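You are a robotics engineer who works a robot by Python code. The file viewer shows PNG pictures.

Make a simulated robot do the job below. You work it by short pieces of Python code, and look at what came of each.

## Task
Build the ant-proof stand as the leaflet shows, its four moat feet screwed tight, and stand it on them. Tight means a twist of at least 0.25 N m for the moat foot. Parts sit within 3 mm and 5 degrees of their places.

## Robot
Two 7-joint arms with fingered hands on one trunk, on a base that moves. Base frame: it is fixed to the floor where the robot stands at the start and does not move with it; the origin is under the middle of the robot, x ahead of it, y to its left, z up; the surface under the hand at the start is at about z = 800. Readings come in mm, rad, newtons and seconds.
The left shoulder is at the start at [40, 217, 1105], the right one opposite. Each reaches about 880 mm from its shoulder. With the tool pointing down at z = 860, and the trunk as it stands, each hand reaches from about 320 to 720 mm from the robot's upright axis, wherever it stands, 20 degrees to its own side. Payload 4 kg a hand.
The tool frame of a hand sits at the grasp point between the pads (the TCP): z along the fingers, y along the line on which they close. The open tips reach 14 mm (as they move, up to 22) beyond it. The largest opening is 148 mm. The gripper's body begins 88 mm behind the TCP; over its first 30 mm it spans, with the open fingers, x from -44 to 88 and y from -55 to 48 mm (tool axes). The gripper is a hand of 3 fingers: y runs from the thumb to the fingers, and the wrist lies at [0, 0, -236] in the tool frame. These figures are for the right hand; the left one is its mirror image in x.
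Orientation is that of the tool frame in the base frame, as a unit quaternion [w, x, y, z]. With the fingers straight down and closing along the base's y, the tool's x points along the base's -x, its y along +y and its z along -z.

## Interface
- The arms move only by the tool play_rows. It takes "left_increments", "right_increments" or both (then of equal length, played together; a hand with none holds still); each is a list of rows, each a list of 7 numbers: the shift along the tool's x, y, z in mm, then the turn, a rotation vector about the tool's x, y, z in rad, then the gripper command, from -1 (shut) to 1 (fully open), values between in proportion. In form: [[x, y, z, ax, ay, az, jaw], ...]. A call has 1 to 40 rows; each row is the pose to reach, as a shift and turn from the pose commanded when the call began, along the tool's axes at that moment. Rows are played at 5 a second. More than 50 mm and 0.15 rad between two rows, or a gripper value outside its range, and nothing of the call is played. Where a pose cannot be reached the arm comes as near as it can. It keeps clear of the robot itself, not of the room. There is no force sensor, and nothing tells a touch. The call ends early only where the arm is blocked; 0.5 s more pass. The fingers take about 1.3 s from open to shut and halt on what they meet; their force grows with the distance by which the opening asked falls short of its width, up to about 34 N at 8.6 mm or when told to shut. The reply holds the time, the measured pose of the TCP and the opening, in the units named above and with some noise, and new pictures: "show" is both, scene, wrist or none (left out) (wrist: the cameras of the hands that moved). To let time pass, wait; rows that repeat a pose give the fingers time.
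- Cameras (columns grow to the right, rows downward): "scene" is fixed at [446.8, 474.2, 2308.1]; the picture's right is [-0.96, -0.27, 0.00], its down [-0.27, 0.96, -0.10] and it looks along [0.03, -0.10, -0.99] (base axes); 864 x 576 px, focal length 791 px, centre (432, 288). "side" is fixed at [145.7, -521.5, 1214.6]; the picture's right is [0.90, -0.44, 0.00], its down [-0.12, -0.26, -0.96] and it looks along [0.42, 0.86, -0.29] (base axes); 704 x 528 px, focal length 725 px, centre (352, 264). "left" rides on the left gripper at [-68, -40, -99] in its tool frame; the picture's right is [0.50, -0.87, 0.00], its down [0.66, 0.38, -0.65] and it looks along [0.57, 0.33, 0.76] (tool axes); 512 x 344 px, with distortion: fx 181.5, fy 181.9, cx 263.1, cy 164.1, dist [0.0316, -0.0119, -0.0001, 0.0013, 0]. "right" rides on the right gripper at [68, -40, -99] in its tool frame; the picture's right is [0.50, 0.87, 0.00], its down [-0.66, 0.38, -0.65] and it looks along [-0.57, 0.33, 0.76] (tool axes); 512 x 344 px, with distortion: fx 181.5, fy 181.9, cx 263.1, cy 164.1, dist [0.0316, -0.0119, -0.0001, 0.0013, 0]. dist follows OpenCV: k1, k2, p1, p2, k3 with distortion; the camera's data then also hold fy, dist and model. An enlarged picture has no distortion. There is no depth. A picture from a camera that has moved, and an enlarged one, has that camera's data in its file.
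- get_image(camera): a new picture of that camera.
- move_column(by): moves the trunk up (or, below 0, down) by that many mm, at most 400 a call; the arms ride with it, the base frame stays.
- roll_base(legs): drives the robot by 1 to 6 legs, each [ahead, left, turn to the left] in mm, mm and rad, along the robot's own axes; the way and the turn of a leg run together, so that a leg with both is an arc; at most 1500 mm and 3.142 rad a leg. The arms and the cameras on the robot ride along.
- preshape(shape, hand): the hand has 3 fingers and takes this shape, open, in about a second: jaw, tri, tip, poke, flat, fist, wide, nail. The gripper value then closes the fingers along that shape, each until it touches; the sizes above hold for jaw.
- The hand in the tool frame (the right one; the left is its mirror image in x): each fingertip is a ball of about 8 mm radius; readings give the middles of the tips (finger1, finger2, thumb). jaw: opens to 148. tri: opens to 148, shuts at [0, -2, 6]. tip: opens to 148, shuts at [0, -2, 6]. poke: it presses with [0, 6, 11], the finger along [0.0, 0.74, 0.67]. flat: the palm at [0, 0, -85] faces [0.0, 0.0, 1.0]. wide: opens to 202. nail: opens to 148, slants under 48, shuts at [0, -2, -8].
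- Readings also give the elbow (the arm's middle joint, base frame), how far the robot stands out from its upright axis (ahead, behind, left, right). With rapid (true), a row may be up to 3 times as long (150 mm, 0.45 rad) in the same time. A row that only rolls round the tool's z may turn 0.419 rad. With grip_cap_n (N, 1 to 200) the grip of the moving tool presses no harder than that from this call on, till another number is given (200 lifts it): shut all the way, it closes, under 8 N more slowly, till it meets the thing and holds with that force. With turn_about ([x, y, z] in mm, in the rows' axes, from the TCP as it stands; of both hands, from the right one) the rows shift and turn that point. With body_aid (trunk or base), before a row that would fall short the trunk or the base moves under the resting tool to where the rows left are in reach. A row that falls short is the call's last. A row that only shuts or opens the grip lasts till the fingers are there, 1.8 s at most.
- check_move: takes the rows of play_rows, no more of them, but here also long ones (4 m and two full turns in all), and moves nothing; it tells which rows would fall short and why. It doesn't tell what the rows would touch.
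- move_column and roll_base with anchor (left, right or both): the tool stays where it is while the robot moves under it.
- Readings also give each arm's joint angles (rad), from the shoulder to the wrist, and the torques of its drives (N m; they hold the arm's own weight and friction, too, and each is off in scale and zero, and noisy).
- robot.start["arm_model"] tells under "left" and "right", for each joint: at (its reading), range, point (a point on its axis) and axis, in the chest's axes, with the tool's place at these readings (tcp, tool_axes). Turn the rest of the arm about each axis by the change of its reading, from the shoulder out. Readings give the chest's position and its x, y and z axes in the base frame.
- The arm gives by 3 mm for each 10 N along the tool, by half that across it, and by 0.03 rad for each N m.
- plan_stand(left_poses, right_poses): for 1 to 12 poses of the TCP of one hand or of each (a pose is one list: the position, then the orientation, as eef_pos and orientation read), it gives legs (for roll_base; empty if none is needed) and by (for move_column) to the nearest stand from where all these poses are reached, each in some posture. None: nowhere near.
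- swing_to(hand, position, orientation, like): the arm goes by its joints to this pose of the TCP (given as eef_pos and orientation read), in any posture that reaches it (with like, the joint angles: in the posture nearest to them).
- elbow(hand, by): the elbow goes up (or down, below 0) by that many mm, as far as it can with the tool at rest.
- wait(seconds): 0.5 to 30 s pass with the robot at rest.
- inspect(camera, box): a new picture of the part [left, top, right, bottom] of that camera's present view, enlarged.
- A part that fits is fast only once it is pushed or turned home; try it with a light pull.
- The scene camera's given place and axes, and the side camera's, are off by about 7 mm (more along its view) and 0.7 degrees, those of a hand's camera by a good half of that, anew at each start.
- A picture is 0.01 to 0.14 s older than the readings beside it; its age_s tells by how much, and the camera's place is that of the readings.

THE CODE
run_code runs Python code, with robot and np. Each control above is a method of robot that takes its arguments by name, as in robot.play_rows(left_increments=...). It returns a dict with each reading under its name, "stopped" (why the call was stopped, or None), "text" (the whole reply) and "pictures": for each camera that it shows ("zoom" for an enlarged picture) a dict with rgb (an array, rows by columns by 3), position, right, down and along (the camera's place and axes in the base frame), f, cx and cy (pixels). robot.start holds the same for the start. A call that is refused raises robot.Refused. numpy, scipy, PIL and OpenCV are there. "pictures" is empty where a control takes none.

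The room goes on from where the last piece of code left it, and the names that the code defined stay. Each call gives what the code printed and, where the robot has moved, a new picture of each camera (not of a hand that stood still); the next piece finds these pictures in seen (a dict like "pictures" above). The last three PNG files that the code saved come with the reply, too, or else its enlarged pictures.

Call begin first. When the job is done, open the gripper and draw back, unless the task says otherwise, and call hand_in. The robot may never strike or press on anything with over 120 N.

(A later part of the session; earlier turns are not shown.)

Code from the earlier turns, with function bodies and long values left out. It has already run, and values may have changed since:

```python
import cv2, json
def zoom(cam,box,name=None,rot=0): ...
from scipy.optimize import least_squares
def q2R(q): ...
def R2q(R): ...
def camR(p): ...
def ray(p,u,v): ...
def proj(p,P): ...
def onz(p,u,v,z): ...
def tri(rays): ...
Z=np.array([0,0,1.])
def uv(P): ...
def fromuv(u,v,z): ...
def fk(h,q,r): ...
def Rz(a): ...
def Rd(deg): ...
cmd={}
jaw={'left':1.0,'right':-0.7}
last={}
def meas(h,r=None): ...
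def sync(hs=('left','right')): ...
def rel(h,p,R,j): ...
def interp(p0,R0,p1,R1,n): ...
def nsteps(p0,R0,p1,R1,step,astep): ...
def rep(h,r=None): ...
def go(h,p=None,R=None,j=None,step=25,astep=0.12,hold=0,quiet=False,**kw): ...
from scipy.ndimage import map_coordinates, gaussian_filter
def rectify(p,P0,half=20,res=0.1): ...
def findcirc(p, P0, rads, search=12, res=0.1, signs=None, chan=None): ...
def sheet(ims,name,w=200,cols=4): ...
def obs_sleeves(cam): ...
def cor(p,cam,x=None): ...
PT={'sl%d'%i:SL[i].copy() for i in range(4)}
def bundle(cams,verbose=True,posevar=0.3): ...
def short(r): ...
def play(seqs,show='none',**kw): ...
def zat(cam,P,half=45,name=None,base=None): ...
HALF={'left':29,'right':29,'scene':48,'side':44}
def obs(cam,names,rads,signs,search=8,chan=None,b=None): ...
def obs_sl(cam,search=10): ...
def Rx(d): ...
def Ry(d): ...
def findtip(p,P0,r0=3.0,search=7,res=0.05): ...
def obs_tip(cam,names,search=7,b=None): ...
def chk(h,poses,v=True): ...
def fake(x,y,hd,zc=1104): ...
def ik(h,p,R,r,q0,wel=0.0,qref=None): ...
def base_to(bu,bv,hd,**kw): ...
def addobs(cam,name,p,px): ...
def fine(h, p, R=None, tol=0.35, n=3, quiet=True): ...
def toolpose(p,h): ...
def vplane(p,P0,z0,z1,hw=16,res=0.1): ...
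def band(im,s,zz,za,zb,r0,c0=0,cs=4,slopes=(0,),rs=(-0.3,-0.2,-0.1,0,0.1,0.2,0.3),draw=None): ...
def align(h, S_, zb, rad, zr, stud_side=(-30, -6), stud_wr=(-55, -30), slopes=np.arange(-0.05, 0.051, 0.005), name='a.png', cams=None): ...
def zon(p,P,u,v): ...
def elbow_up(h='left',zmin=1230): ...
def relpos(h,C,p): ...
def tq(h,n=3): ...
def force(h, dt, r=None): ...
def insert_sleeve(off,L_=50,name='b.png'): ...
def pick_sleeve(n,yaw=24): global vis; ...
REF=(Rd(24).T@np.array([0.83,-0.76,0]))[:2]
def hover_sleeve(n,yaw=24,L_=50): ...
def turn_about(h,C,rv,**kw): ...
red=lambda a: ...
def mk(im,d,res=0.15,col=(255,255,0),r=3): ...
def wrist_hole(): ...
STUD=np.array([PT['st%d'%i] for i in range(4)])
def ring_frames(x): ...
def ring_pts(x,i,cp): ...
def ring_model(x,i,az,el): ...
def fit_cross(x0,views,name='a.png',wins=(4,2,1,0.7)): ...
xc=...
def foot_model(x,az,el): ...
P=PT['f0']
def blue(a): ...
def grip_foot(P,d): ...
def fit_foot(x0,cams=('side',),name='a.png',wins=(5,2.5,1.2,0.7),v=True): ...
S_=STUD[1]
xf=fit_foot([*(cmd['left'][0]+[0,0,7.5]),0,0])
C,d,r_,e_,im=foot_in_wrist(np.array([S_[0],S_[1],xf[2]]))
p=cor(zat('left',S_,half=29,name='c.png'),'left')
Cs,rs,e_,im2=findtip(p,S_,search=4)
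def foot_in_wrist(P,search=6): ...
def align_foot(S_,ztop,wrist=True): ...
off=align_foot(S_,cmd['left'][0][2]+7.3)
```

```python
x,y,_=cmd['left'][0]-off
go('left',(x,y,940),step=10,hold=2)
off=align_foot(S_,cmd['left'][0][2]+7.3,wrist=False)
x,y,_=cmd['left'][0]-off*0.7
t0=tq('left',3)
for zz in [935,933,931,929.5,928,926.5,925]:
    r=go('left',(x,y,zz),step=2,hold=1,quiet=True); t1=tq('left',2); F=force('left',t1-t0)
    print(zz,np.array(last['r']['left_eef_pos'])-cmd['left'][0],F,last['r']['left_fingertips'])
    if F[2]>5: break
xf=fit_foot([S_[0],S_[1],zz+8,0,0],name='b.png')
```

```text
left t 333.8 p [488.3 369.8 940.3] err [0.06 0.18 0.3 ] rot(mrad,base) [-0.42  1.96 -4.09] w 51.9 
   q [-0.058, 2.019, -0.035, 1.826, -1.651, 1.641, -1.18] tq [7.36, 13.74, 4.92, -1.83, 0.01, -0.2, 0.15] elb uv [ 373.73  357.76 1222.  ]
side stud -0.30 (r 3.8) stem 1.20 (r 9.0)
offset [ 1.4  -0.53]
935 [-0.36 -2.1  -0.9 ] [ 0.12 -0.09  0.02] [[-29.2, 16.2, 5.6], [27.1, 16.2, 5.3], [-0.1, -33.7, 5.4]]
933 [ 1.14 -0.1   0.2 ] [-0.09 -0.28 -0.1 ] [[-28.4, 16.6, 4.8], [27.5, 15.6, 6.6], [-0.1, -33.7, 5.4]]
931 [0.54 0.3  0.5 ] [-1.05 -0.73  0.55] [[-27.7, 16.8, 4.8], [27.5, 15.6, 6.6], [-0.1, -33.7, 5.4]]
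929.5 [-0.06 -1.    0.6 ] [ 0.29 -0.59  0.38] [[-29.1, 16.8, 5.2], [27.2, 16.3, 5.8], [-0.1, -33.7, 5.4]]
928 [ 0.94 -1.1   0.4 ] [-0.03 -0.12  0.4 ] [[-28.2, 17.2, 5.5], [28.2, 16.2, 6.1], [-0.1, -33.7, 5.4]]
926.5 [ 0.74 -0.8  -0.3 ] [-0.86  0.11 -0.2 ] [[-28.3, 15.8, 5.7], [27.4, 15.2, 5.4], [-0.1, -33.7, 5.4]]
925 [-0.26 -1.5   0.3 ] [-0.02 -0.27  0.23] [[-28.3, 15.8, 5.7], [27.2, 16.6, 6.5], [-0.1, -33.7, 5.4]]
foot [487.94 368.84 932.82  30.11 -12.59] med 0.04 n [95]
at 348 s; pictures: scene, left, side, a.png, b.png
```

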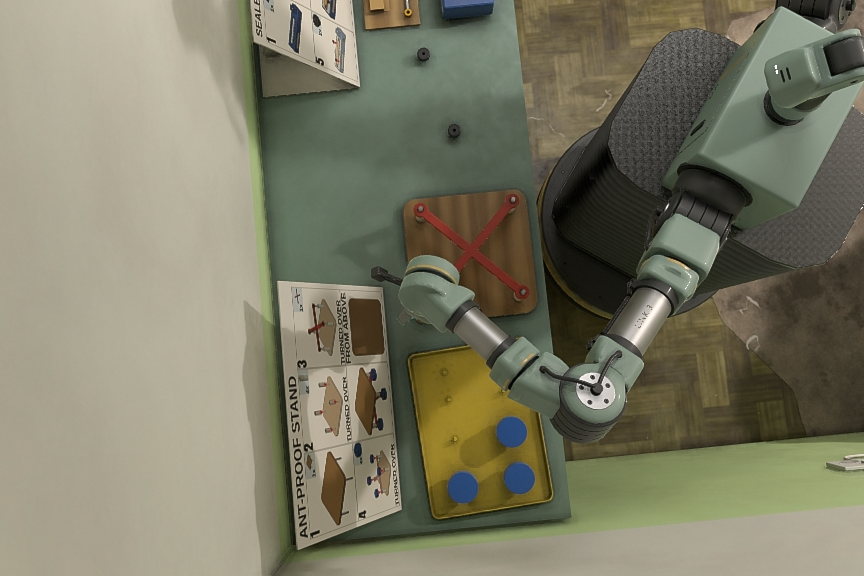

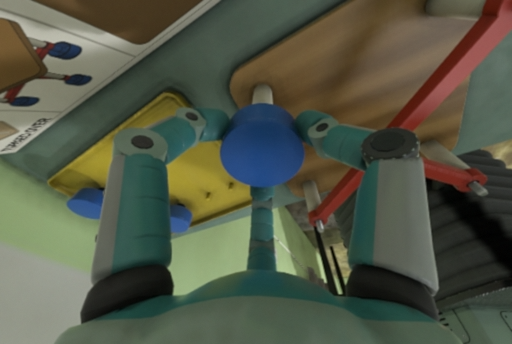

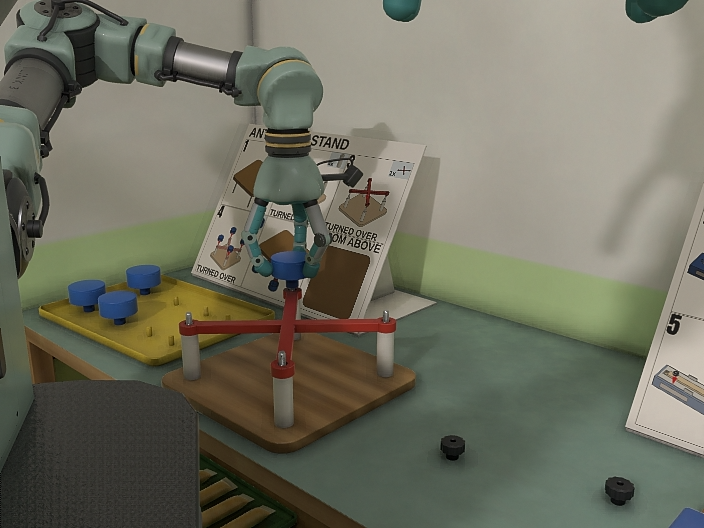

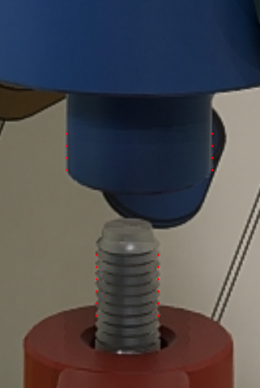

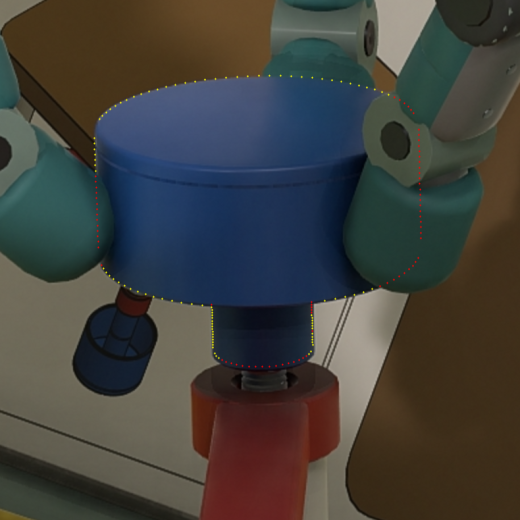

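```python
for zz in [924,923,922,921,920,919,918]:
    r=go('left',(x,y,zz),step=2,hold=1,quiet=True); t1=tq('left',2); F=force('left',t1-t0)
    xf=fit_foot([S_[0],S_[1],zz+8,0,0],name='b.png',v=False)
    print(zz,np.array(last['r']['left_eef_pos'])-cmd['left'][0],F,xf[2])
    if F[2]>4: break
```

```text
924 [-0.16 -1.5   1.2 ] [-1.63 -0.8   2.27] 932.8242733400942
923 [-0.06 -1.5   2.  ] [-2.34 -0.86  3.86] 932.823081466828
922 [-0.06 -1.5   2.9 ] [-2.51 -0.51  5.73] 932.816830434092
at 352 s; pictures: scene, side, b.png
```

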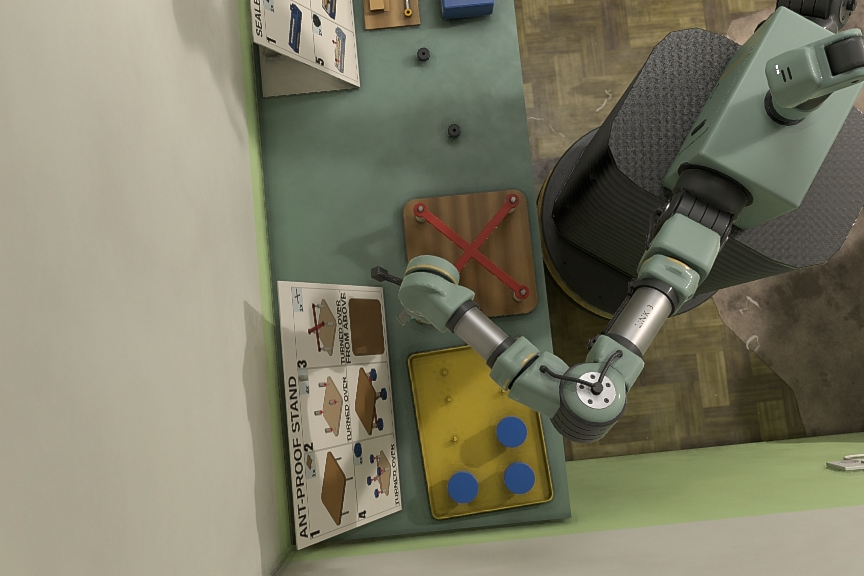

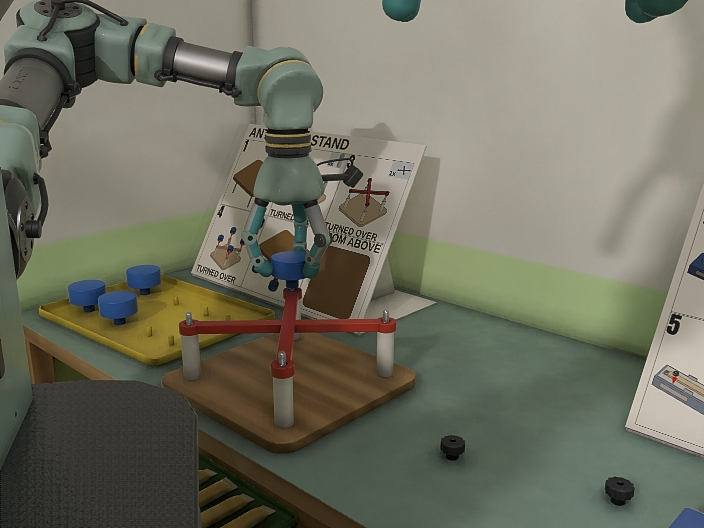

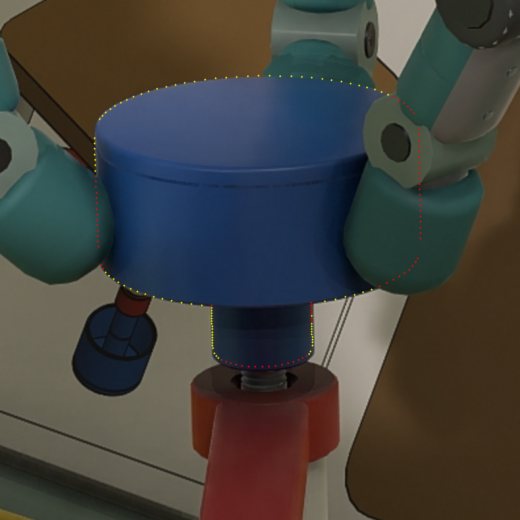

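```python
def q7(h='left'): return last['r'][h+'_joint angles'][6]
def spin(h,a,dz=0,astep=0.14,j=None,C=None,hold=0,**kw):
    # turn about the vertical through C (default: the TCP) by a rad (positive: anticlockwise from above)
    parts=int(np.ceil(abs(a)/2.9-1e-9)) or 1
    for k in range(parts):
        p0,R0=cmd[h]; C_=p0 if C is None else np.array([C[0],C[1],p0[2]]); n=max(1,int(np.ceil(abs(a)/parts/astep)))
        s=[(C_+Rz(a/parts*i/n)@(p0-C_)+Z*dz/parts*i/n,Rz(a/parts*i/n)@R0,jaw[h] if j is None else j) for i in range(1,n+1)]
        r=play({h:s+[s[-1]]*(hold if k==parts-1 else 0)},**kw)
        if r.get('bad'): break
    return r
go('left',(x,y,923),quiet=True)
def status(S_,zg,tag=''):
    r=last['r']; t1=np.array(r['left_joint torques']); xf=fit_foot([S_[0],S_[1],zg,0,0],name='b.png',v=False)
    print(tag,'q7 %.2f t7 %.2f'%(q7(),t1[6]),'err',np.array(r['left_eef_pos'])-cmd['left'][0],'F',force('left',t1-t0),'foot',xf-[S_[0],S_[1],0,0,0]); return xf[2]
zf=932.8
for i in range(3):
    spin('left',-0.55,dz=-0.11); zf=status(S_,zf)
```

```text
q7 -1.70 t7 0.06 err [-0.06 -1.2   2.01] F [-0.12  0.11  3.23] foot [ -0.03   0.01 932.66  35.3  -13.56]
 q7 -2.24 t7 -0.04 err [ 0.04 -1.    2.02] F [ 0.01 -0.    3.27] foot [ -0.01   0.   932.46  34.64 -14.75]
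 q7 -2.79 t7 0.00 err [1.04 0.7  2.63] F [ 0.47 -0.2   3.8 ] foot [  0.07  -0.03 932.49  30.94  -8.22]
at 357 s; pictures: scene, left, side, b.png
```

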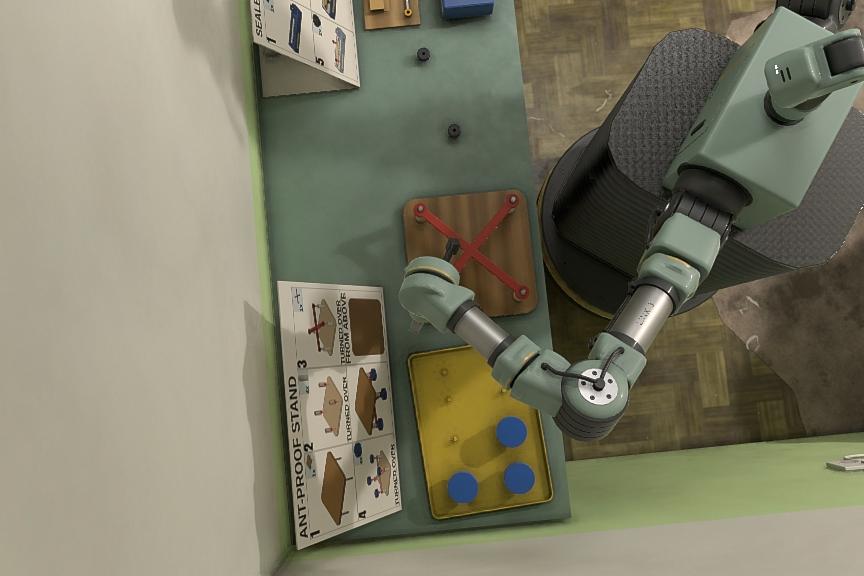

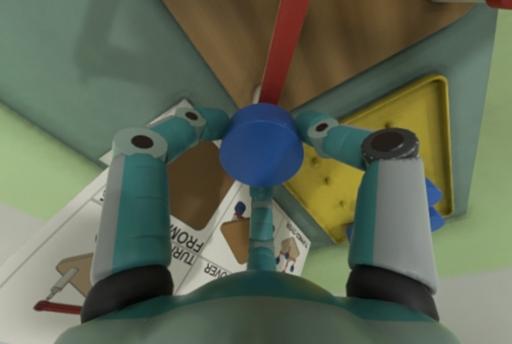

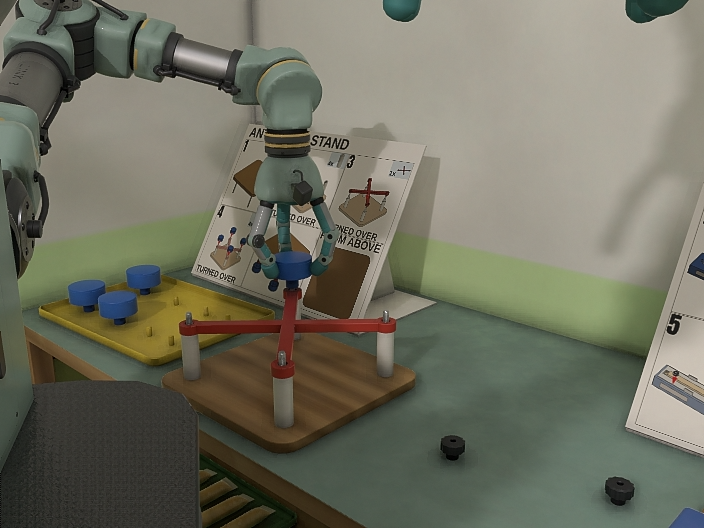

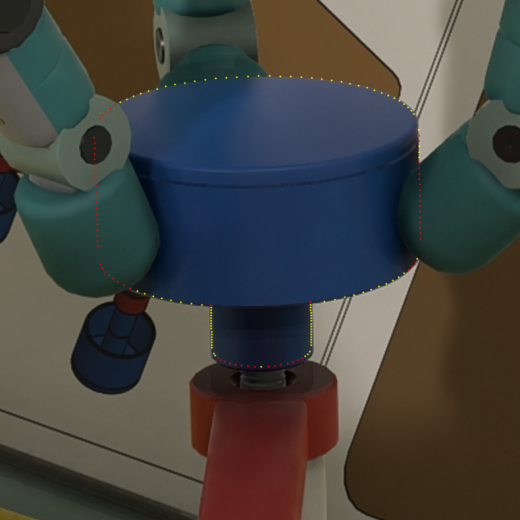

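```python
def regrip(xy,ztop,qto=2.82,cap=20):
    global t0
    go('left',(xy[0],xy[1],ztop-7.5),quiet=True)
    go('left',j=0.1,hold=1,quiet=True)
    spin('left',qto-q7(),astep=0.38,hold=1)
    go('left',j=-0.1,quiet=True)
    t0=tq('left',2)
    r=go('left',j=-1,hold=1,grip_cap_n=cap,quiet=True)
    print('regrip',r['left_gripper_width'],r['left_fingertips'],'q7',q7(),'t7',t0[6],force('left',np.array(r['left_joint torques'])-t0))
def stroke(S_,xy,zf,chunk=1.13,press=1.0,tlim=0.22):
    regrip(xy,zf)
    go('left',cmd['left'][0]-press*Z,quiet=True)
    while q7()>-2.6:
        a=min(chunk,q7()+2.83)
        r=spin('left',-a,dz=-a*1.25/(2*np.pi)); zf=status(S_,zf)
        if r.get('bad') or t0[6]-r['left_joint torques'][6]>tlim: return zf,True
    return zf,False
for k in range(2):
    zf,tight=stroke(S_,(x,y),zf)
    if tight: break
```

```text
regrip 48.4 [[-29.3, 15.4, 6.5], [28.2, 16.7, 5.1], [-0.2, -30.5, 6.6]] q7 2.765 t7 0.08499999999999999 [-0.77 -0.13 -1.6 ]
 q7 1.66 t7 0.00 err [ 1.24  0.3  -0.06] F [2.03 1.44 1.95] foot [  0.01  -0.   932.16  32.59 -15.67]
 q7 0.55 t7 0.00 err [0.74 0.   0.06] F [ 2.24 -0.36 -0.74] foot [ -1.62   0.62 931.97  28.69 -14.12]
 q7 -0.58 t7 0.12 err [ 0.24  0.2  -0.01] F [ 1.08 -1.33 -0.5 ] foot [ -2.39   0.91 931.8   29.69  -8.66]
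 q7 -1.70 t7 0.06 err [-0.16  0.3  -0.09] F [-3.13 -1.25  2.97] foot [ -1.88   0.71 931.8   34.8   -9.4 ]
 q7 -2.83 t7 -0.01 err [ 0.54 -0.5  -0.46] F [ 0.06  0.71 -0.23] foot [ -0.04   0.02 931.87  31.38  -9.44]
regrip 48.5 [[-27.9, 15.8, 5.6], [29.6, 16.3, 6.5], [-0.2, -30.6, 4.8]] q7 2.777 t7 0.07500000000000001 [ 0.85 -0.74 -0.82]
 q7 1.67 t7 0.00 err [0.94 0.6  0.46] F [1.09 3.79 1.37] foot [  1.05  -0.4  931.28  32.61 -14.7 ]
 q7 0.56 t7 0.01 err [0.14 0.4  0.48] F [ 2.3  -0.63 -1.15] foot [ -0.76   0.29 930.31  30.73 -15.79]
 q7 -0.56 t7 -0.02 err [-0.76 -0.4   0.71] F [-0.28 -2.36  0.08] foot [ -2.82   1.07 930.3   31.93  -6.8 ]
 q7 -1.69 t7 0.03 err [-1.66 -0.7   1.13] F [-2.48 -1.62 -1.26] foot [ -3.64   1.38 930.67  32.63 -11.62]
 q7 -2.82 t7 -0.03 err [-0.06  0.1   0.16] F [-2.73 -0.18 -0.58] foot [ -0.87   0.33 931.06  28.41  -6.71]
at 403 s; pictures: scene, side, b.png
```

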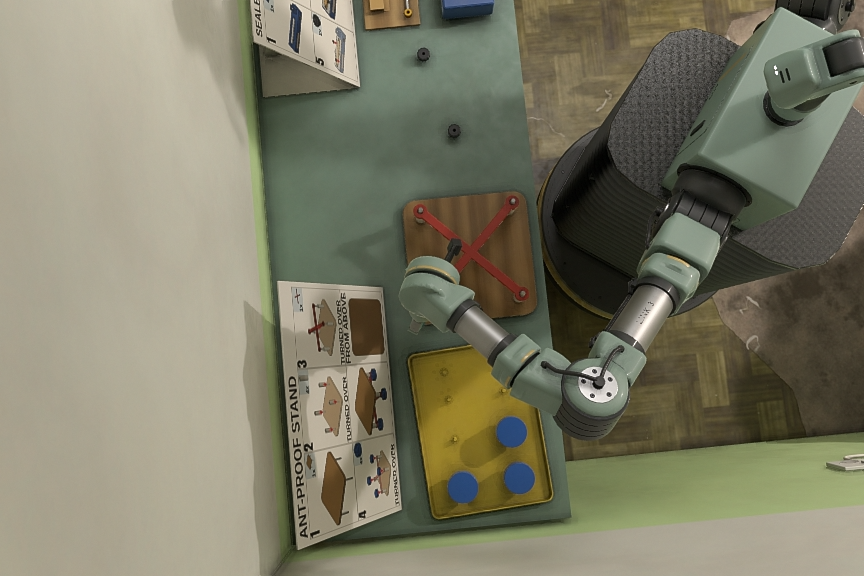

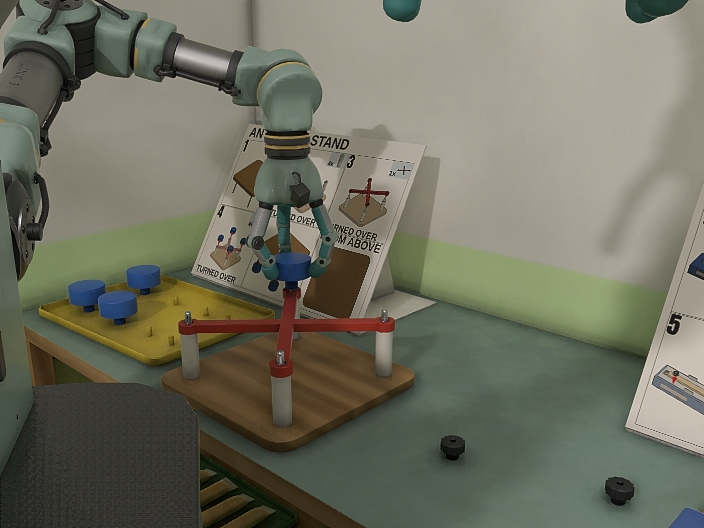

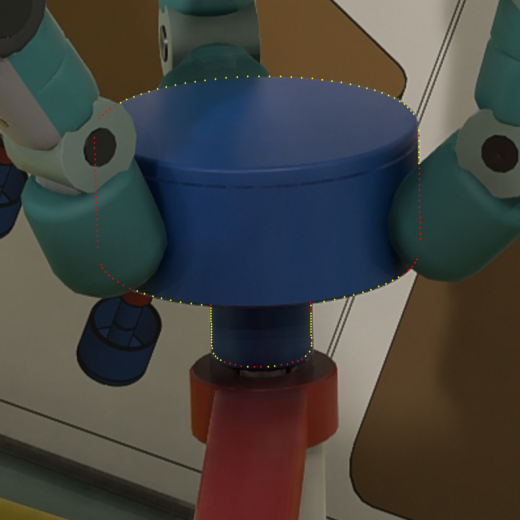

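```python
def foot_tool(zrel=7.5):
    # foot's top centre in the tool frame (wrist camera), height from its apparent size
    b=robot.get_image(camera='left')['pictures']['left']; pt,R=toolpose(b,'left')
    p=zoom('left',[175,92,350,210]); pc_=cor(p,'left'); pt,R=toolpose(p,'left')
    P=pt+R@np.array([0,0,-zrel])
    C,rs,e_,im=findcirc(pc_,P,[28.0],7,res=0.15,signs=[-1],chan=lambda a:30*np.exp(blue(a)))
    C2=pc_['position']+(C-pc_['position'])*28.0/rs[0]
    return R.T@(C-pt),R.T@(C2-pt),rs[0],e_,im
go('left',j=0.1,hold=1,quiet=True)
D=[];ims=[]
for i in range(6):
    if i: spin('left',1.13,astep=0.3,hold=1)
    d,d2,r_,e_,im=foot_tool(); D.append((cmd['left'][1].copy(),d,d2)); ims.append(im); print(q7(),d,d2,r_,e_)
sheet(ims,'a.png',w=230,cols=3)
for k in (1,2):
    A=np.vstack([np.hstack([R.T[:2,:2],np.eye(2)]) for R,*_ in D]); bb=np.concatenate([d[k][:2] for d in D])
    s=np.linalg.lstsq(A,bb,rcond=None)[0]; print(s,A@s-bb)
```

```text
-2.819 [ 2.26  1.14 -7.49] [ 1.8   0.86 -8.14] 28.19157329179112 0.09509569422258864
-1.689 [ 0.58  1.49 -7.49] [ 0.07  1.16 -8.24] 28.219399147164598 0.054631130899787196
-0.564 [-1.09 -0.14 -7.5 ] [-1.59 -0.46 -8.25] 28.220509856512273 0.1368663168083401
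0.555 [-0.11 -1.97 -7.51] [-0.64 -2.29 -8.28] 28.229063580441572 0.053292199337309394
1.679 [ 2.63 -2.67 -7.5 ] [ 1.97 -3.04 -8.43] 28.27422824249914 0.07497794004409215
2.78 [ 3.63  0.32 -7.49] [ 2.68 -0.25 -8.82] 28.393812798110933 0.12849078274980313
[ 1.04  1.97  1.16 -0.38] [ 0.46  0.07 -0.19  0.21  0.04 -0.06  0.16 -0.34 -0.19  0.45 -0.27 -0.34]
[ 0.96  1.93  0.57 -0.74] [ 0.31 -0.1  -0.2   0.14  0.01 -0.05  0.08 -0.29 -0.23  0.49  0.02 -0.2 ]
at 412 s; pictures: scene, left, side, a.png
```

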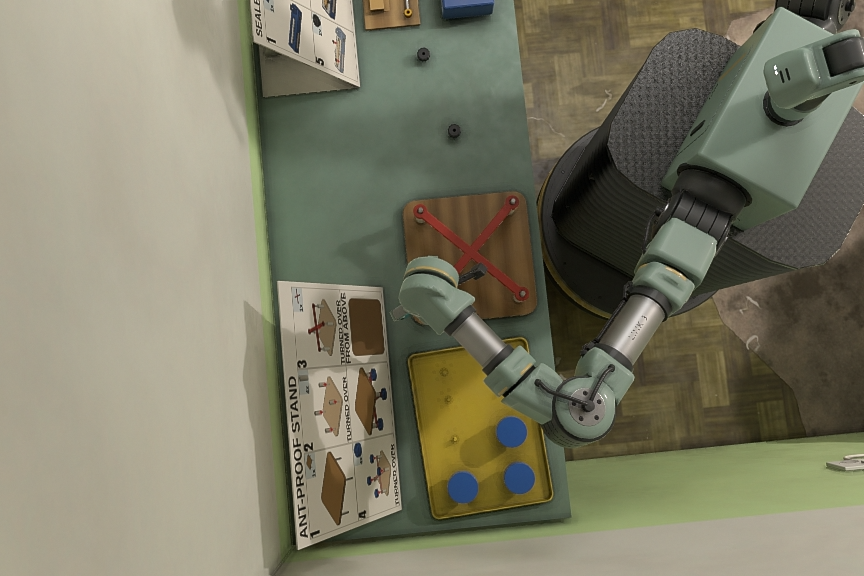

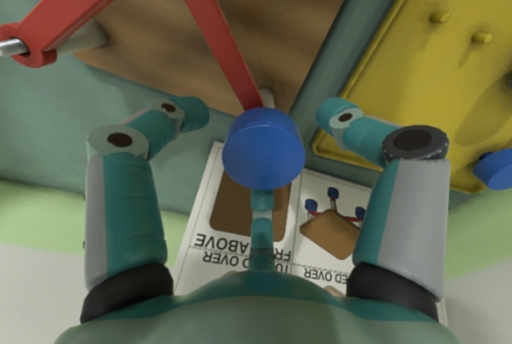

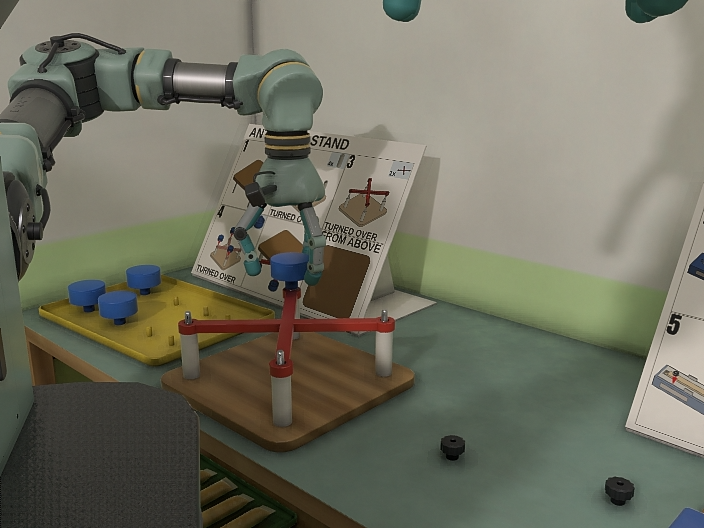

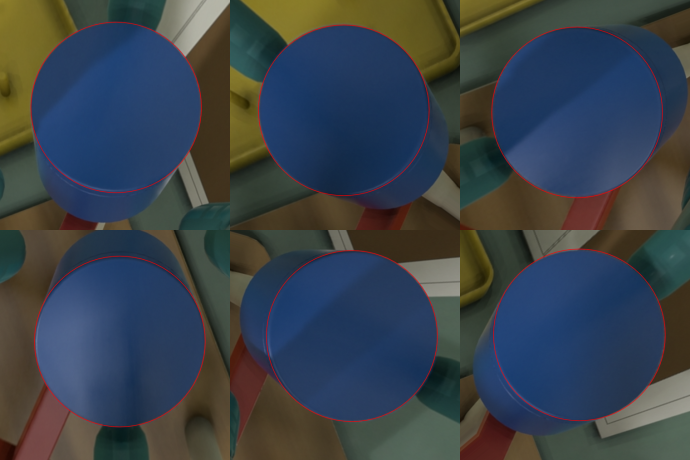

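```python
BIAS=np.array([0.57,-0.74])
def centre(n=2,v=True):
    for i in range(n):
        d,d2,r_,e_,im=foot_tool(); c=cmd['left'][1]@np.array([d2[0]-BIAS[0],d2[1]-BIAS[1],0]); dz=-d2[2]-8.3
        if v: print('  centre',c[:2],'dz %.2f'%dz,'e %.2f'%e_)
        assert e_<0.3 and np.linalg.norm(c)<9
        if np.linalg.norm(c)<0.45 and abs(dz)<1: return c
        go('left',cmd['left'][0]+c+Z*np.clip(dz,-3,3)*(abs(dz)>0.7),hold=1,quiet=True)
    return np.zeros(3)
def regrip(qto=2.8,cap=5):
    global t0,AX
    if jaw['left']<0: go('left',j=0.1,hold=1,quiet=True)
    if abs(qto-q7())>0.1: spin('left',qto-q7(),astep=0.38,hold=1)
    if last['r']['left_elbow'][2]<1190:
        r=robot.elbow(hand='left',by=float(1230-last['r']['left_elbow'][2])); last['r']=r
        if abs(qto-q7())>0.1: spin('left',qto-q7(),astep=0.38,hold=1)
    c=centre(); AX=cmd['left'][0]+c
    go('left',j=-0.1,quiet=True)
    t0=tq('left',2)
    r=go('left',j=-1,hold=3,grip_cap_n=cap,quiet=True)
    print('regrip',r['left_gripper_width'],np.linalg.norm(np.array(r['left_fingertips'])[:,:2],axis=1),'q7',q7(),'t7 %.2f'%t0[6],force('left',np.array(r['left_joint torques'])-t0))
def gap_now(S_):
    xf=fit_foot([AX[0],AX[1],cmd['left'][0][2]+9,0,0],name='b.png',v=False); return xf
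def stroke(chunk=1.13,press=1.5,tlim=0.2,cap=5,re=True,v=1):
    if re:
        regrip(cap=cap); go('left',cmd['left'][0]-press*Z,quiet=True)
    T7=[]
    while q7()>-2.65:
        a=min(chunk,q7()+2.8)
        r=spin('left',-a,dz=-a*1.25/(2*np.pi),C=AX); t1=np.array(r['left_joint torques']); T7.append(t0[6]-t1[6])
        if v>1: print('  q7 %.2f twist %.2f'%(q7(),T7[-1]),force('left',t1-t0))
        if r.get('bad') or T7[-1]>tlim: print('twist',np.array(T7),'q7',q7()); return True
    print('twist',np.array(T7)); return False
tight=stroke(v=2)
xc=fit_cross(xc+[-2,2,0,0,0,0,0,0],[('side',0),('side',2),('side',3),('scene',2),('scene',3),('scene',0)])
Q=ring_frames(xc)[1][0]; xf=fit_foot([Q[0],Q[1],930,0,0],name='b.png'); print(AX,Q)
```

```text
centre [1.45 1.89] dz 0.92 e 0.12
  centre [0.37 0.49] dz -0.69 e 0.10
regrip 51.2 [33.87 33.03 33.9 ] q7 2.815 t7 0.09 [-0.21 -0.74 -0.63]
  q7 1.69 twist 0.03 [-2.87 -1.43  2.17]
  q7 0.56 twist 0.11 [-2.88 -1.33  1.49]
  q7 -0.57 twist 0.06 [-2.89  0.76  1.18]
  q7 -1.70 twist 0.09 [-0.56  1.45  1.4 ]
  q7 -2.80 twist 0.06 [1.51 0.46 2.51]
twist [0.03 0.11 0.06 0.09 0.06]
x [439.55 262.1  885.22   2.6    0.09  -2.41  12.8    5.11] med 0.14582086570147898
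 ring 0 minus stud [  0.52   3.64 -25.93]
 ring 1 minus stud [  0.34   3.12 -25.81]
 ring 2 minus stud [  0.2    3.07 -25.65]
 ring 3 minus stud [ -0.22   3.65 -25.59]
foot [488.42 371.91 928.99  31.81 -11.81] med 0.04 n [96]
[489.08 372.38 923.16] [488.47 371.9  885.5 ]
at 431 s; pictures: scene, left, side, a.png, b.png
```

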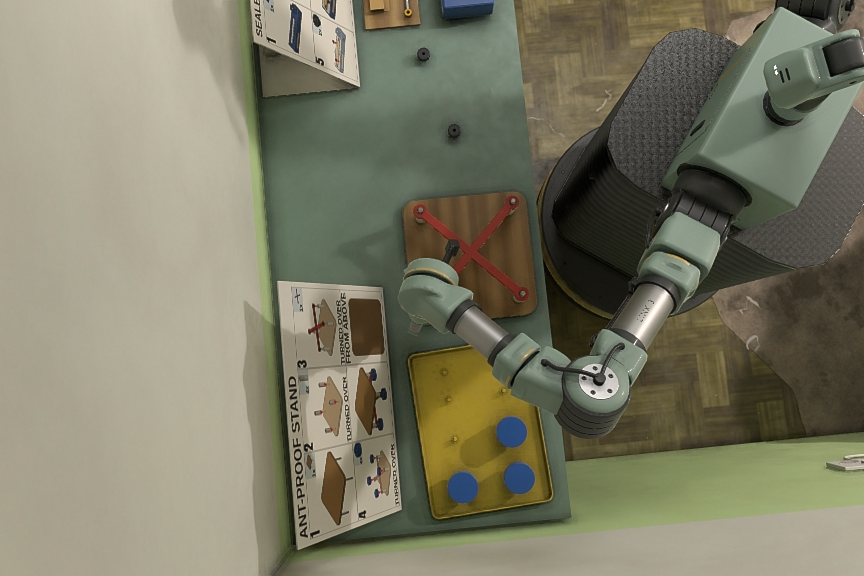

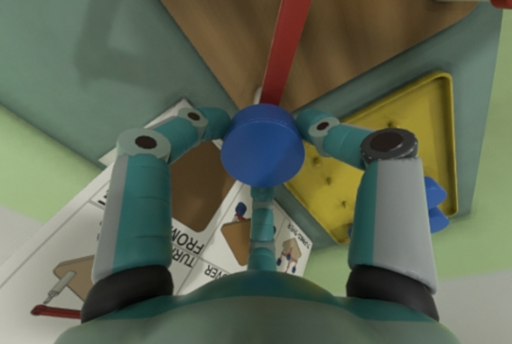

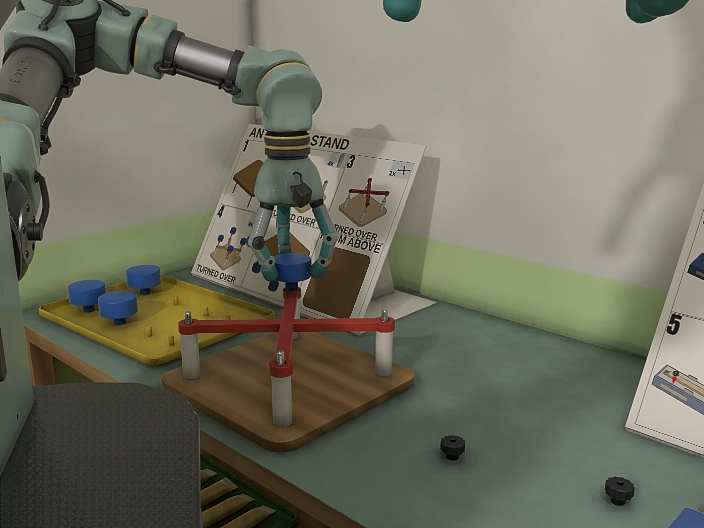

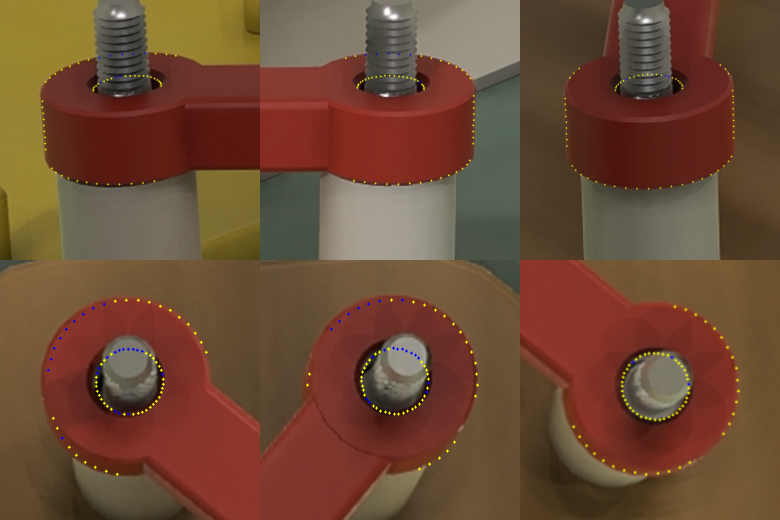

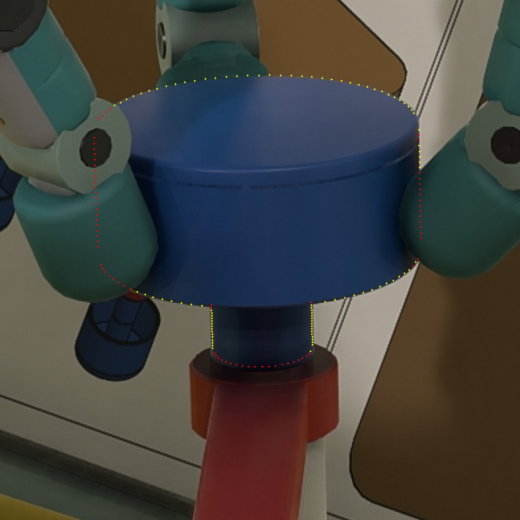

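```python
for k in range(2):
    tight=stroke(chunk=0.28,tlim=0.2,press=2)
    if tight: break
xc=fit_cross(xc,[('side',0),('side',2),('side',3),('scene',2),('scene',3),('scene',0)])
Q=ring_frames(xc)[1][0]; xf=fit_foot([Q[0],Q[1],928,0,0],name='b.png'); print(AX,Q)
t1=tq('left',4); print(t0[6]-t1[6],force('left',t1-t0)); rep('left')
```

```text
centre [-0.36 -0.5 ] dz 0.36 e 0.10
  centre [-0.24 -0.12] dz 0.25 e 0.09
regrip 51.6 [33.55 33.26 34.11] q7 2.803 t7 0.10 [-1.15  0.33 -1.31]
twist [0.11 0.08 0.1  0.09 0.06 0.11 0.16 0.07 0.12 0.1  0.07 0.1  0.05 0.02 0.15 0.1  0.12 0.12 0.09 0.07]
  centre [-0.22  0.12] dz 2.81 e 0.13
  centre [-0.21 -0.54] dz 1.17 e 0.11
regrip 50.7 [33.22 33.92 32.4 ] q7 2.789 t7 0.10 [-1.49  0.66  0.03]
twist [0.05 0.13 0.09 0.17 0.2  0.28] q7 1.124
x [439.19 262.18 885.26   1.49   0.61  -5.72  12.78   5.17] med 0.14057305191863917
 ring 0 minus stud [  0.32   4.09 -25.89]
 ring 1 minus stud [  0.34   3.05 -25.92]
 ring 2 minus stud [ -0.33   2.79 -25.62]
 ring 3 minus stud [ -0.94   3.89 -25.4 ]
foot [488.54 371.79 927.69  31.87 -12.16] med 0.05 n [106]
[488.17 371.58 921.4 ] [488.47 371.82 885.39]
0.2225 [-0.41  1.06  4.28]
left t 481.6 p [487.8 369.9 920.4] err [-0.37 -1.68  1.33] rot(mrad,base) [ 1.03 -4.35 -2.48] w 50.2 
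   q [-0.073, 2.065, -0.131, 1.848, -1.567, 1.48, 1.124] tq [6.39, 13.13, 4.03, -1.22, 0.27, -0.1, -0.11] elb uv [ 369.42  353.6  1230.9 ]
at 482 s; pictures: scene, left, side, a.png, b.png
```

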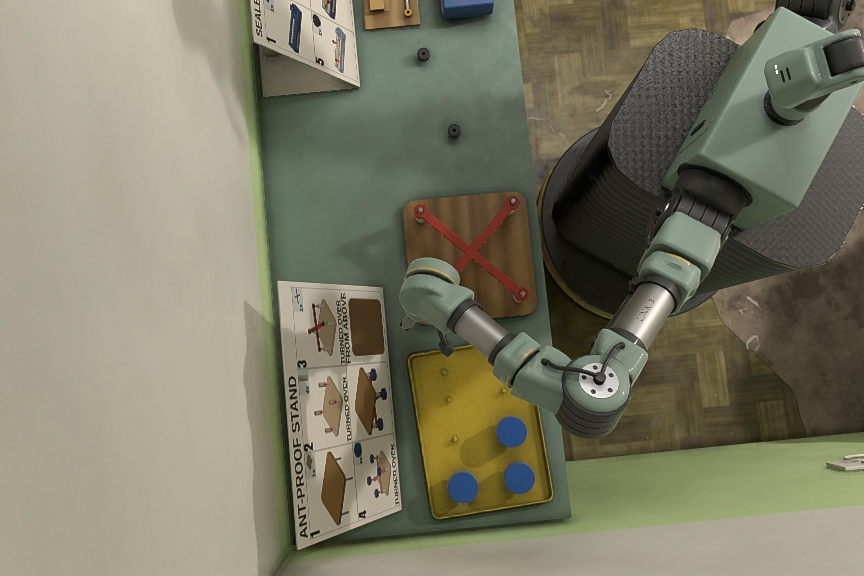

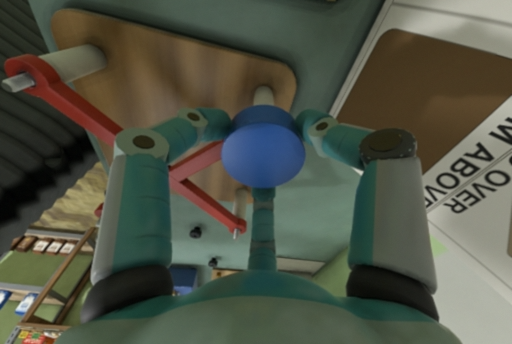

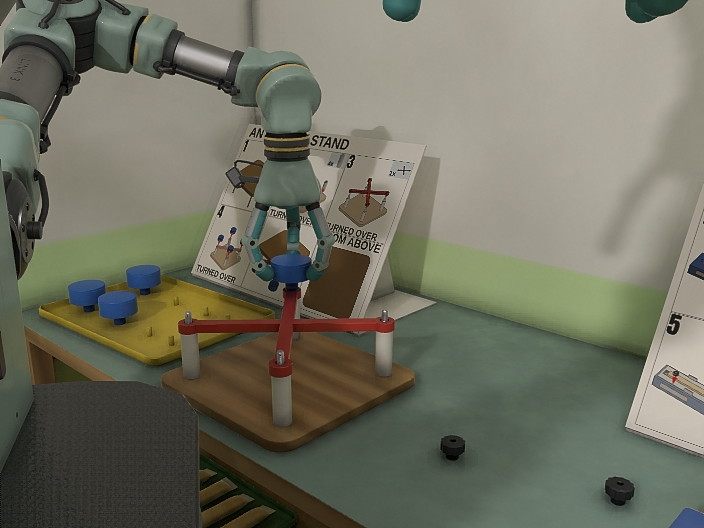

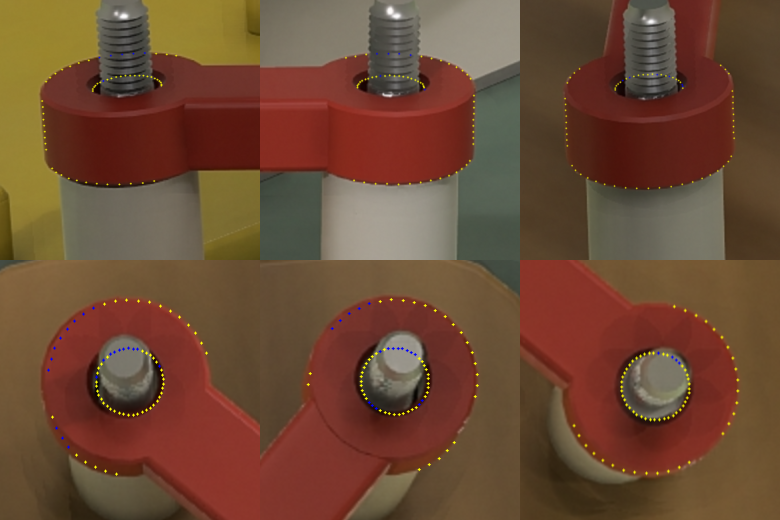

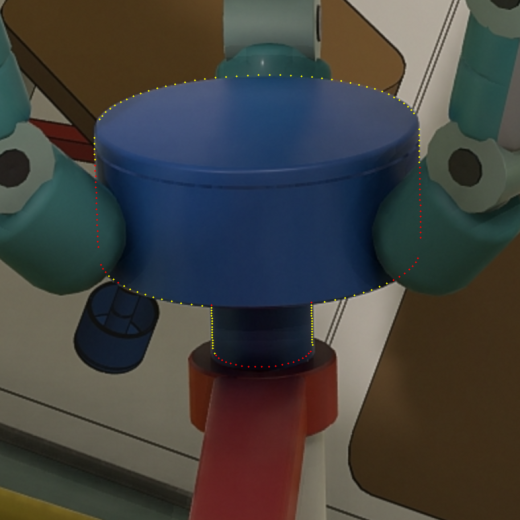

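```python
def ringpos():
    a=zoom('side',[150,250,430,440])['rgb'].astype(float); return a
def shift_of(a,b,box):
    x0,y0,x1,y1=box; A=a[y0:y1,x0:x1].mean(2).astype(np.float32); B=b[y0-12:y1+12,x0-25:x1+25].mean(2).astype(np.float32)
    m=cv2.matchTemplate(B,A,cv2.TM_CCOEFF_NORMED); iy,ix=np.unravel_index(m.argmax(),m.shape); return ix-25,iy-12
def board_shift(ref):
    b=ringpos(); return [shift_of(ref,b,bx) for bx in [(290,400,380,490),(70,290,135,365),(560,280,630,360)]]
def tighten(target=0.5,press=6,cap=22,step=0.14):
    ref=ringpos()
    go('left',j=-1,hold=2,grip_cap_n=cap,quiet=True)
    go('left',cmd['left'][0]-press*Z,step=2,quiet=True)
    t1=tq('left',2); print('press',force('left',t1-t0),'twist %.2f'%(t0[6]-t1[6]))
    tw=0
    while q7()>-2.7:
        r=spin('left',-step,C=AX); t1=tq('left',2); tw=t0[6]-t1[6]; bs=board_shift(ref)
        print('  q7 %.2f twist %.2f'%(q7(),tw),force('left',t1-t0),bs)
        if tw>=target or np.abs(bs).max()>14 or r.get('bad'): break
    return tw
tw=tighten()
```

```text
press [-2.15  3.21 14.67] twist 0.18
  q7 0.99 twist 0.26 [-1.61  2.47 14.7 ] [(np.int64(0), np.int64(0)), (np.int64(0), np.int64(0)), (np.int64(0), np.int64(0))]
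  q7 0.84 twist 0.29 [-1.22  1.97 12.45] [(np.int64(0), np.int64(0)), (np.int64(0), np.int64(0)), (np.int64(0), np.int64(0))]
  q7 0.71 twist 0.34 [-1.38  2.26 14.82] [(np.int64(0), np.int64(0)), (np.int64(0), np.int64(0)), (np.int64(0), np.int64(0))]
  q7 0.57 twist 0.34 [-1.51  1.8  14.45] [(np.int64(0), np.int64(0)), (np.int64(0), np.int64(0)), (np.int64(0), np.int64(1))]
  q7 0.43 twist 0.40 [-1.33  1.28 14.41] [(np.int64(-1), np.int64(0)), (np.int64(0), np.int64(0)), (np.int64(0), np.int64(1))]
  q7 0.29 twist 0.45 [-2.03  1.49 14.91] [(np.int64(-1), np.int64(1)), (np.int64(0), np.int64(0)), (np.int64(0), np.int64(1))]
  q7 0.15 twist 0.52 [-1.67  1.18 12.77] [(np.int64(-1), np.int64(1)), (np.int64(0), np.int64(0)), (np.int64(0), np.int64(1))]
at 497 s; pictures: scene, left, side, 870_zoom.png, 874_zoom.png, 878_zoom.png
```

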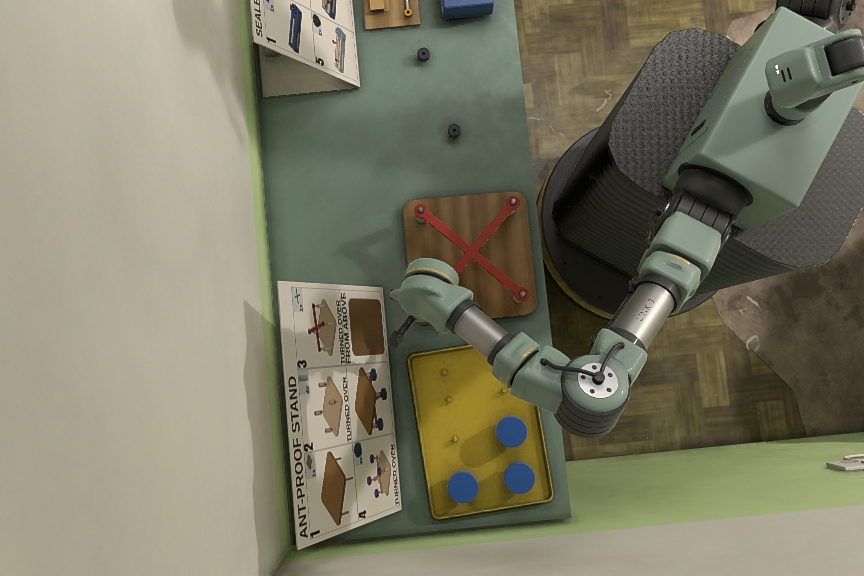

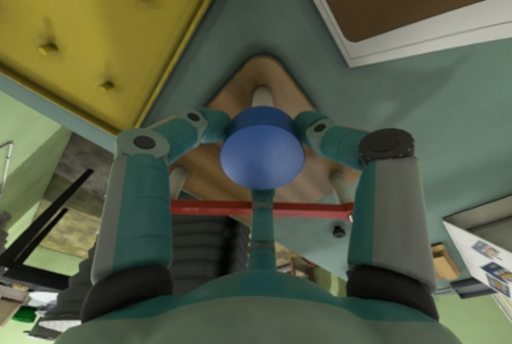

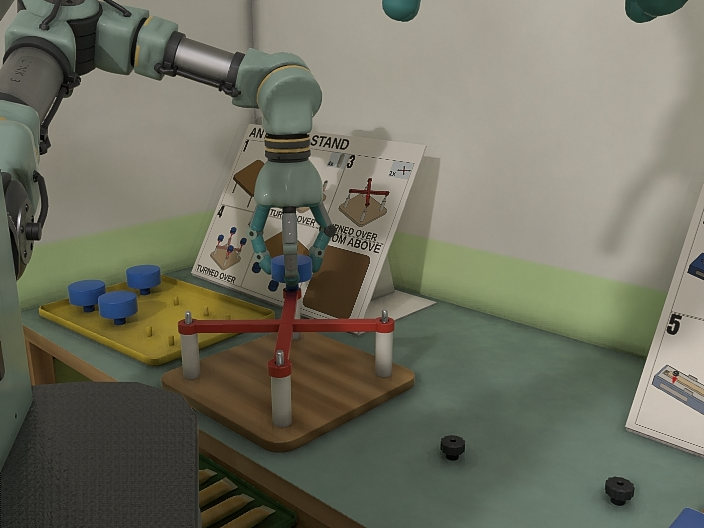

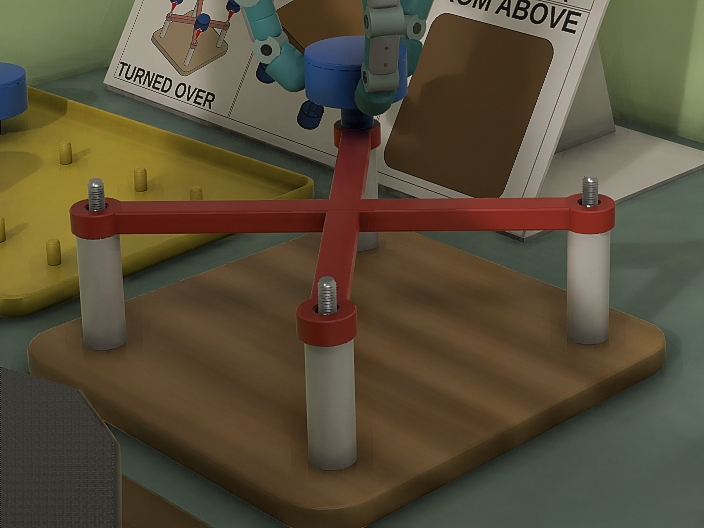

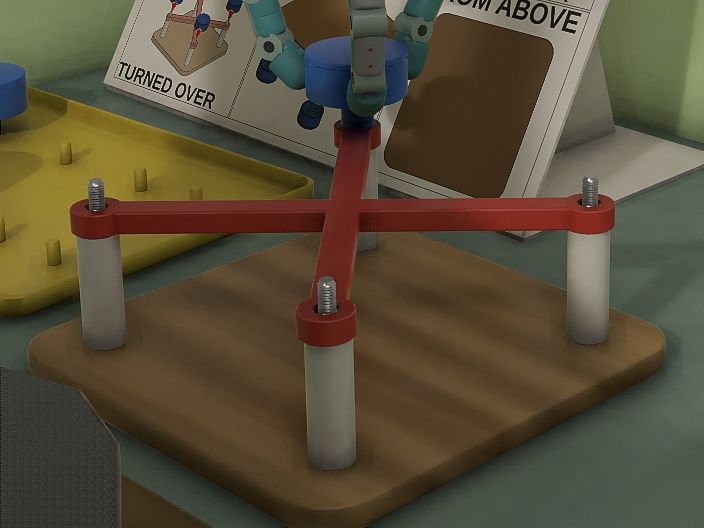

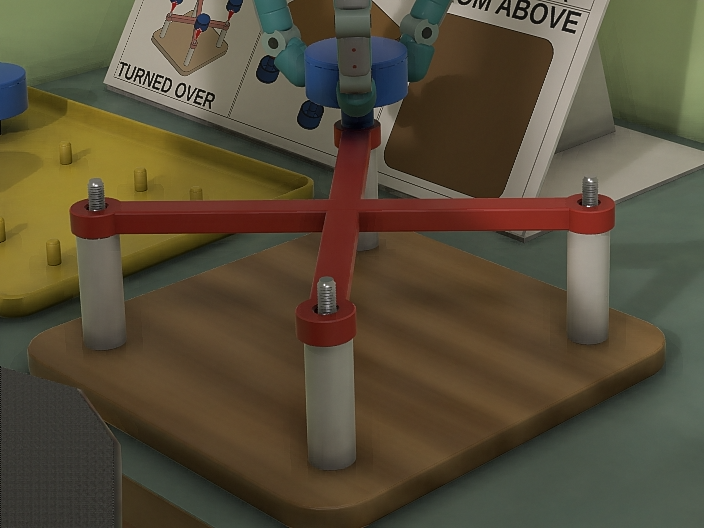

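```python
def release_foot():
    go('left',cmd['left'][0]+6*Z,step=3,quiet=True); spin('left',0.03,C=AX)
    go('left',j=0.1,hold=2,quiet=True)
    go('left',cmd['left'][0]*[1,1,0]+[0,0,990],quiet=True)
    yaw=np.degrees(np.arctan2(-cmd['left'][1][1,0],-cmd['left'][1][0,0]))
    # unwind to yaw 24 on the branch where q7 is near -1
    a=np.radians(24-yaw); a=min([a+2*np.pi*k for k in (-1,0,1)],key=lambda a:abs(q7()+a+0.9))
    spin('left',a,astep=0.38)
def fetch_foot(n):
    P=PT[n]
    go('left',(400,420,1000),Rd(24),j=0.1,quiet=True); elbow_up(zmin=1220)
    go('left',(P[0],P[1],960),Rd(24),j=0.1,quiet=True); rep('left')
    assert uv(last['r']['left_elbow'])[1]<500
    go('left',(P[0],P[1],870),quiet=True)
    go('left',(P[0],P[1],839),step=10,hold=1)
    c=centre(3)
    go('left',j=-0.1,hold=1,quiet=True)
    t0=tq('left',1)
    r=go('left',j=-1,hold=2,grip_cap_n=20,quiet=True); print(r['left_gripper_width'],r['left_fingertips'],force('left',np.array(r['left_joint torques'])-t0))
    for i in range(4):
        r=go('left',cmd['left'][0]+[0,0,5],step=2.5,quiet=True)
        print(r['left_gripper_width'],force('left',np.array(r['left_joint torques'])-t0))
    assert r['left_gripper_width']>40
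    go('left',cmd['left'][0]*[1,1,0]+[0,0,990],quiet=True)
def hover_foot(i):
    global S_
    Q=ring_frames(xc)[i][0]; S_=np.array([Q[0],Q[1],899.0])
    go('left',(S_[0],S_[1],990),Rd(24),quiet=True)
    go('left',(S_[0],S_[1],982),hold=2)
    xf=fit_foot([*(cmd['left'][0]+[0,0,7.5]),0,0],name='b.png'); print(xf[:3]-cmd['left'][0])
    return align_foot(S_,xf[2]),xf
release_foot(); fetch_foot('f1'); off,xf=hover_foot(2)
```

```text
left t 506.7 p [278.  557.  959.4] err [-1.01 -1.14 -0.6 ] rot(mrad,base) [-3.08 -4.75 -1.72] w 80.9 
   q [0.801, 2.37, -1.1, 1.799, -1.552, 1.609, -1.881] tq [-3.83, 10.78, 4.31, -2.26, 0.04, -0.08, 0.14] elb uv [ 176.05  427.79 1242.5 ]
left t 510.6 p [279.3 558.2 837.5] err [ 0.29  0.06 -1.5 ] rot(mrad,base) [-1.54 -2.37 -1.72] w 80.9 
   q [0.939, 2.236, -1.415, 1.878, -1.665, 1.325, -1.667] tq [-3.38, 10.08, 4.7, -1.4, 0.1, -0.16, 0.1] elb uv [ 196.94  453.12 1187.  ]
  centre [0.65 0.61] dz 1.69 e 0.11
  centre [0.85 0.52] dz -0.44 e 0.09
  centre [ 0.32 -0.14] dz -1.35 e 0.10
51.0 [[-29.0, 16.5, 5.0], [29.0, 15.8, 5.1], [0.0, -32.5, 5.0]] [ 0.27  0.54 -1.7 ]
51.0 [-0.48  0.17 -0.53]
51.0 [-0.42  0.74 -1.68]
51.0 [ 0.25  0.53 -2.28]
51.0 [ 0.52  0.25 -1.64]
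left t 525.6 p [549.2 211.8 982.8] err [ 0.38 -1.11  0.8 ] rot(mrad,base) [-3.08 -4.75 -1.72] w 51.1 
   q [-0.49, 2.372, 0.379, 1.738, -1.33, 1.477, -0.923] tq [12.45, 7.69, 4.12, -3.0, 0.04, -0.2, 0.13] elb uv [ 421.76  228.47 1289.6 ]
foot [549.14 212.73 990.13  24.47 -21.41] med 0.09 n [105]
[ 0.32 -0.17  8.13]
side stud 0.40 (r 3.9) stem 0.30 (r 8.8)
wrist stud -0.40 (r 4.1) foot 0.13 (r 28.1) in tool [-0.18 -0.01 -9.5 ]
offset [0.16 0.51]
at 526 s; pictures: scene, left, side, b.png, a.png
```

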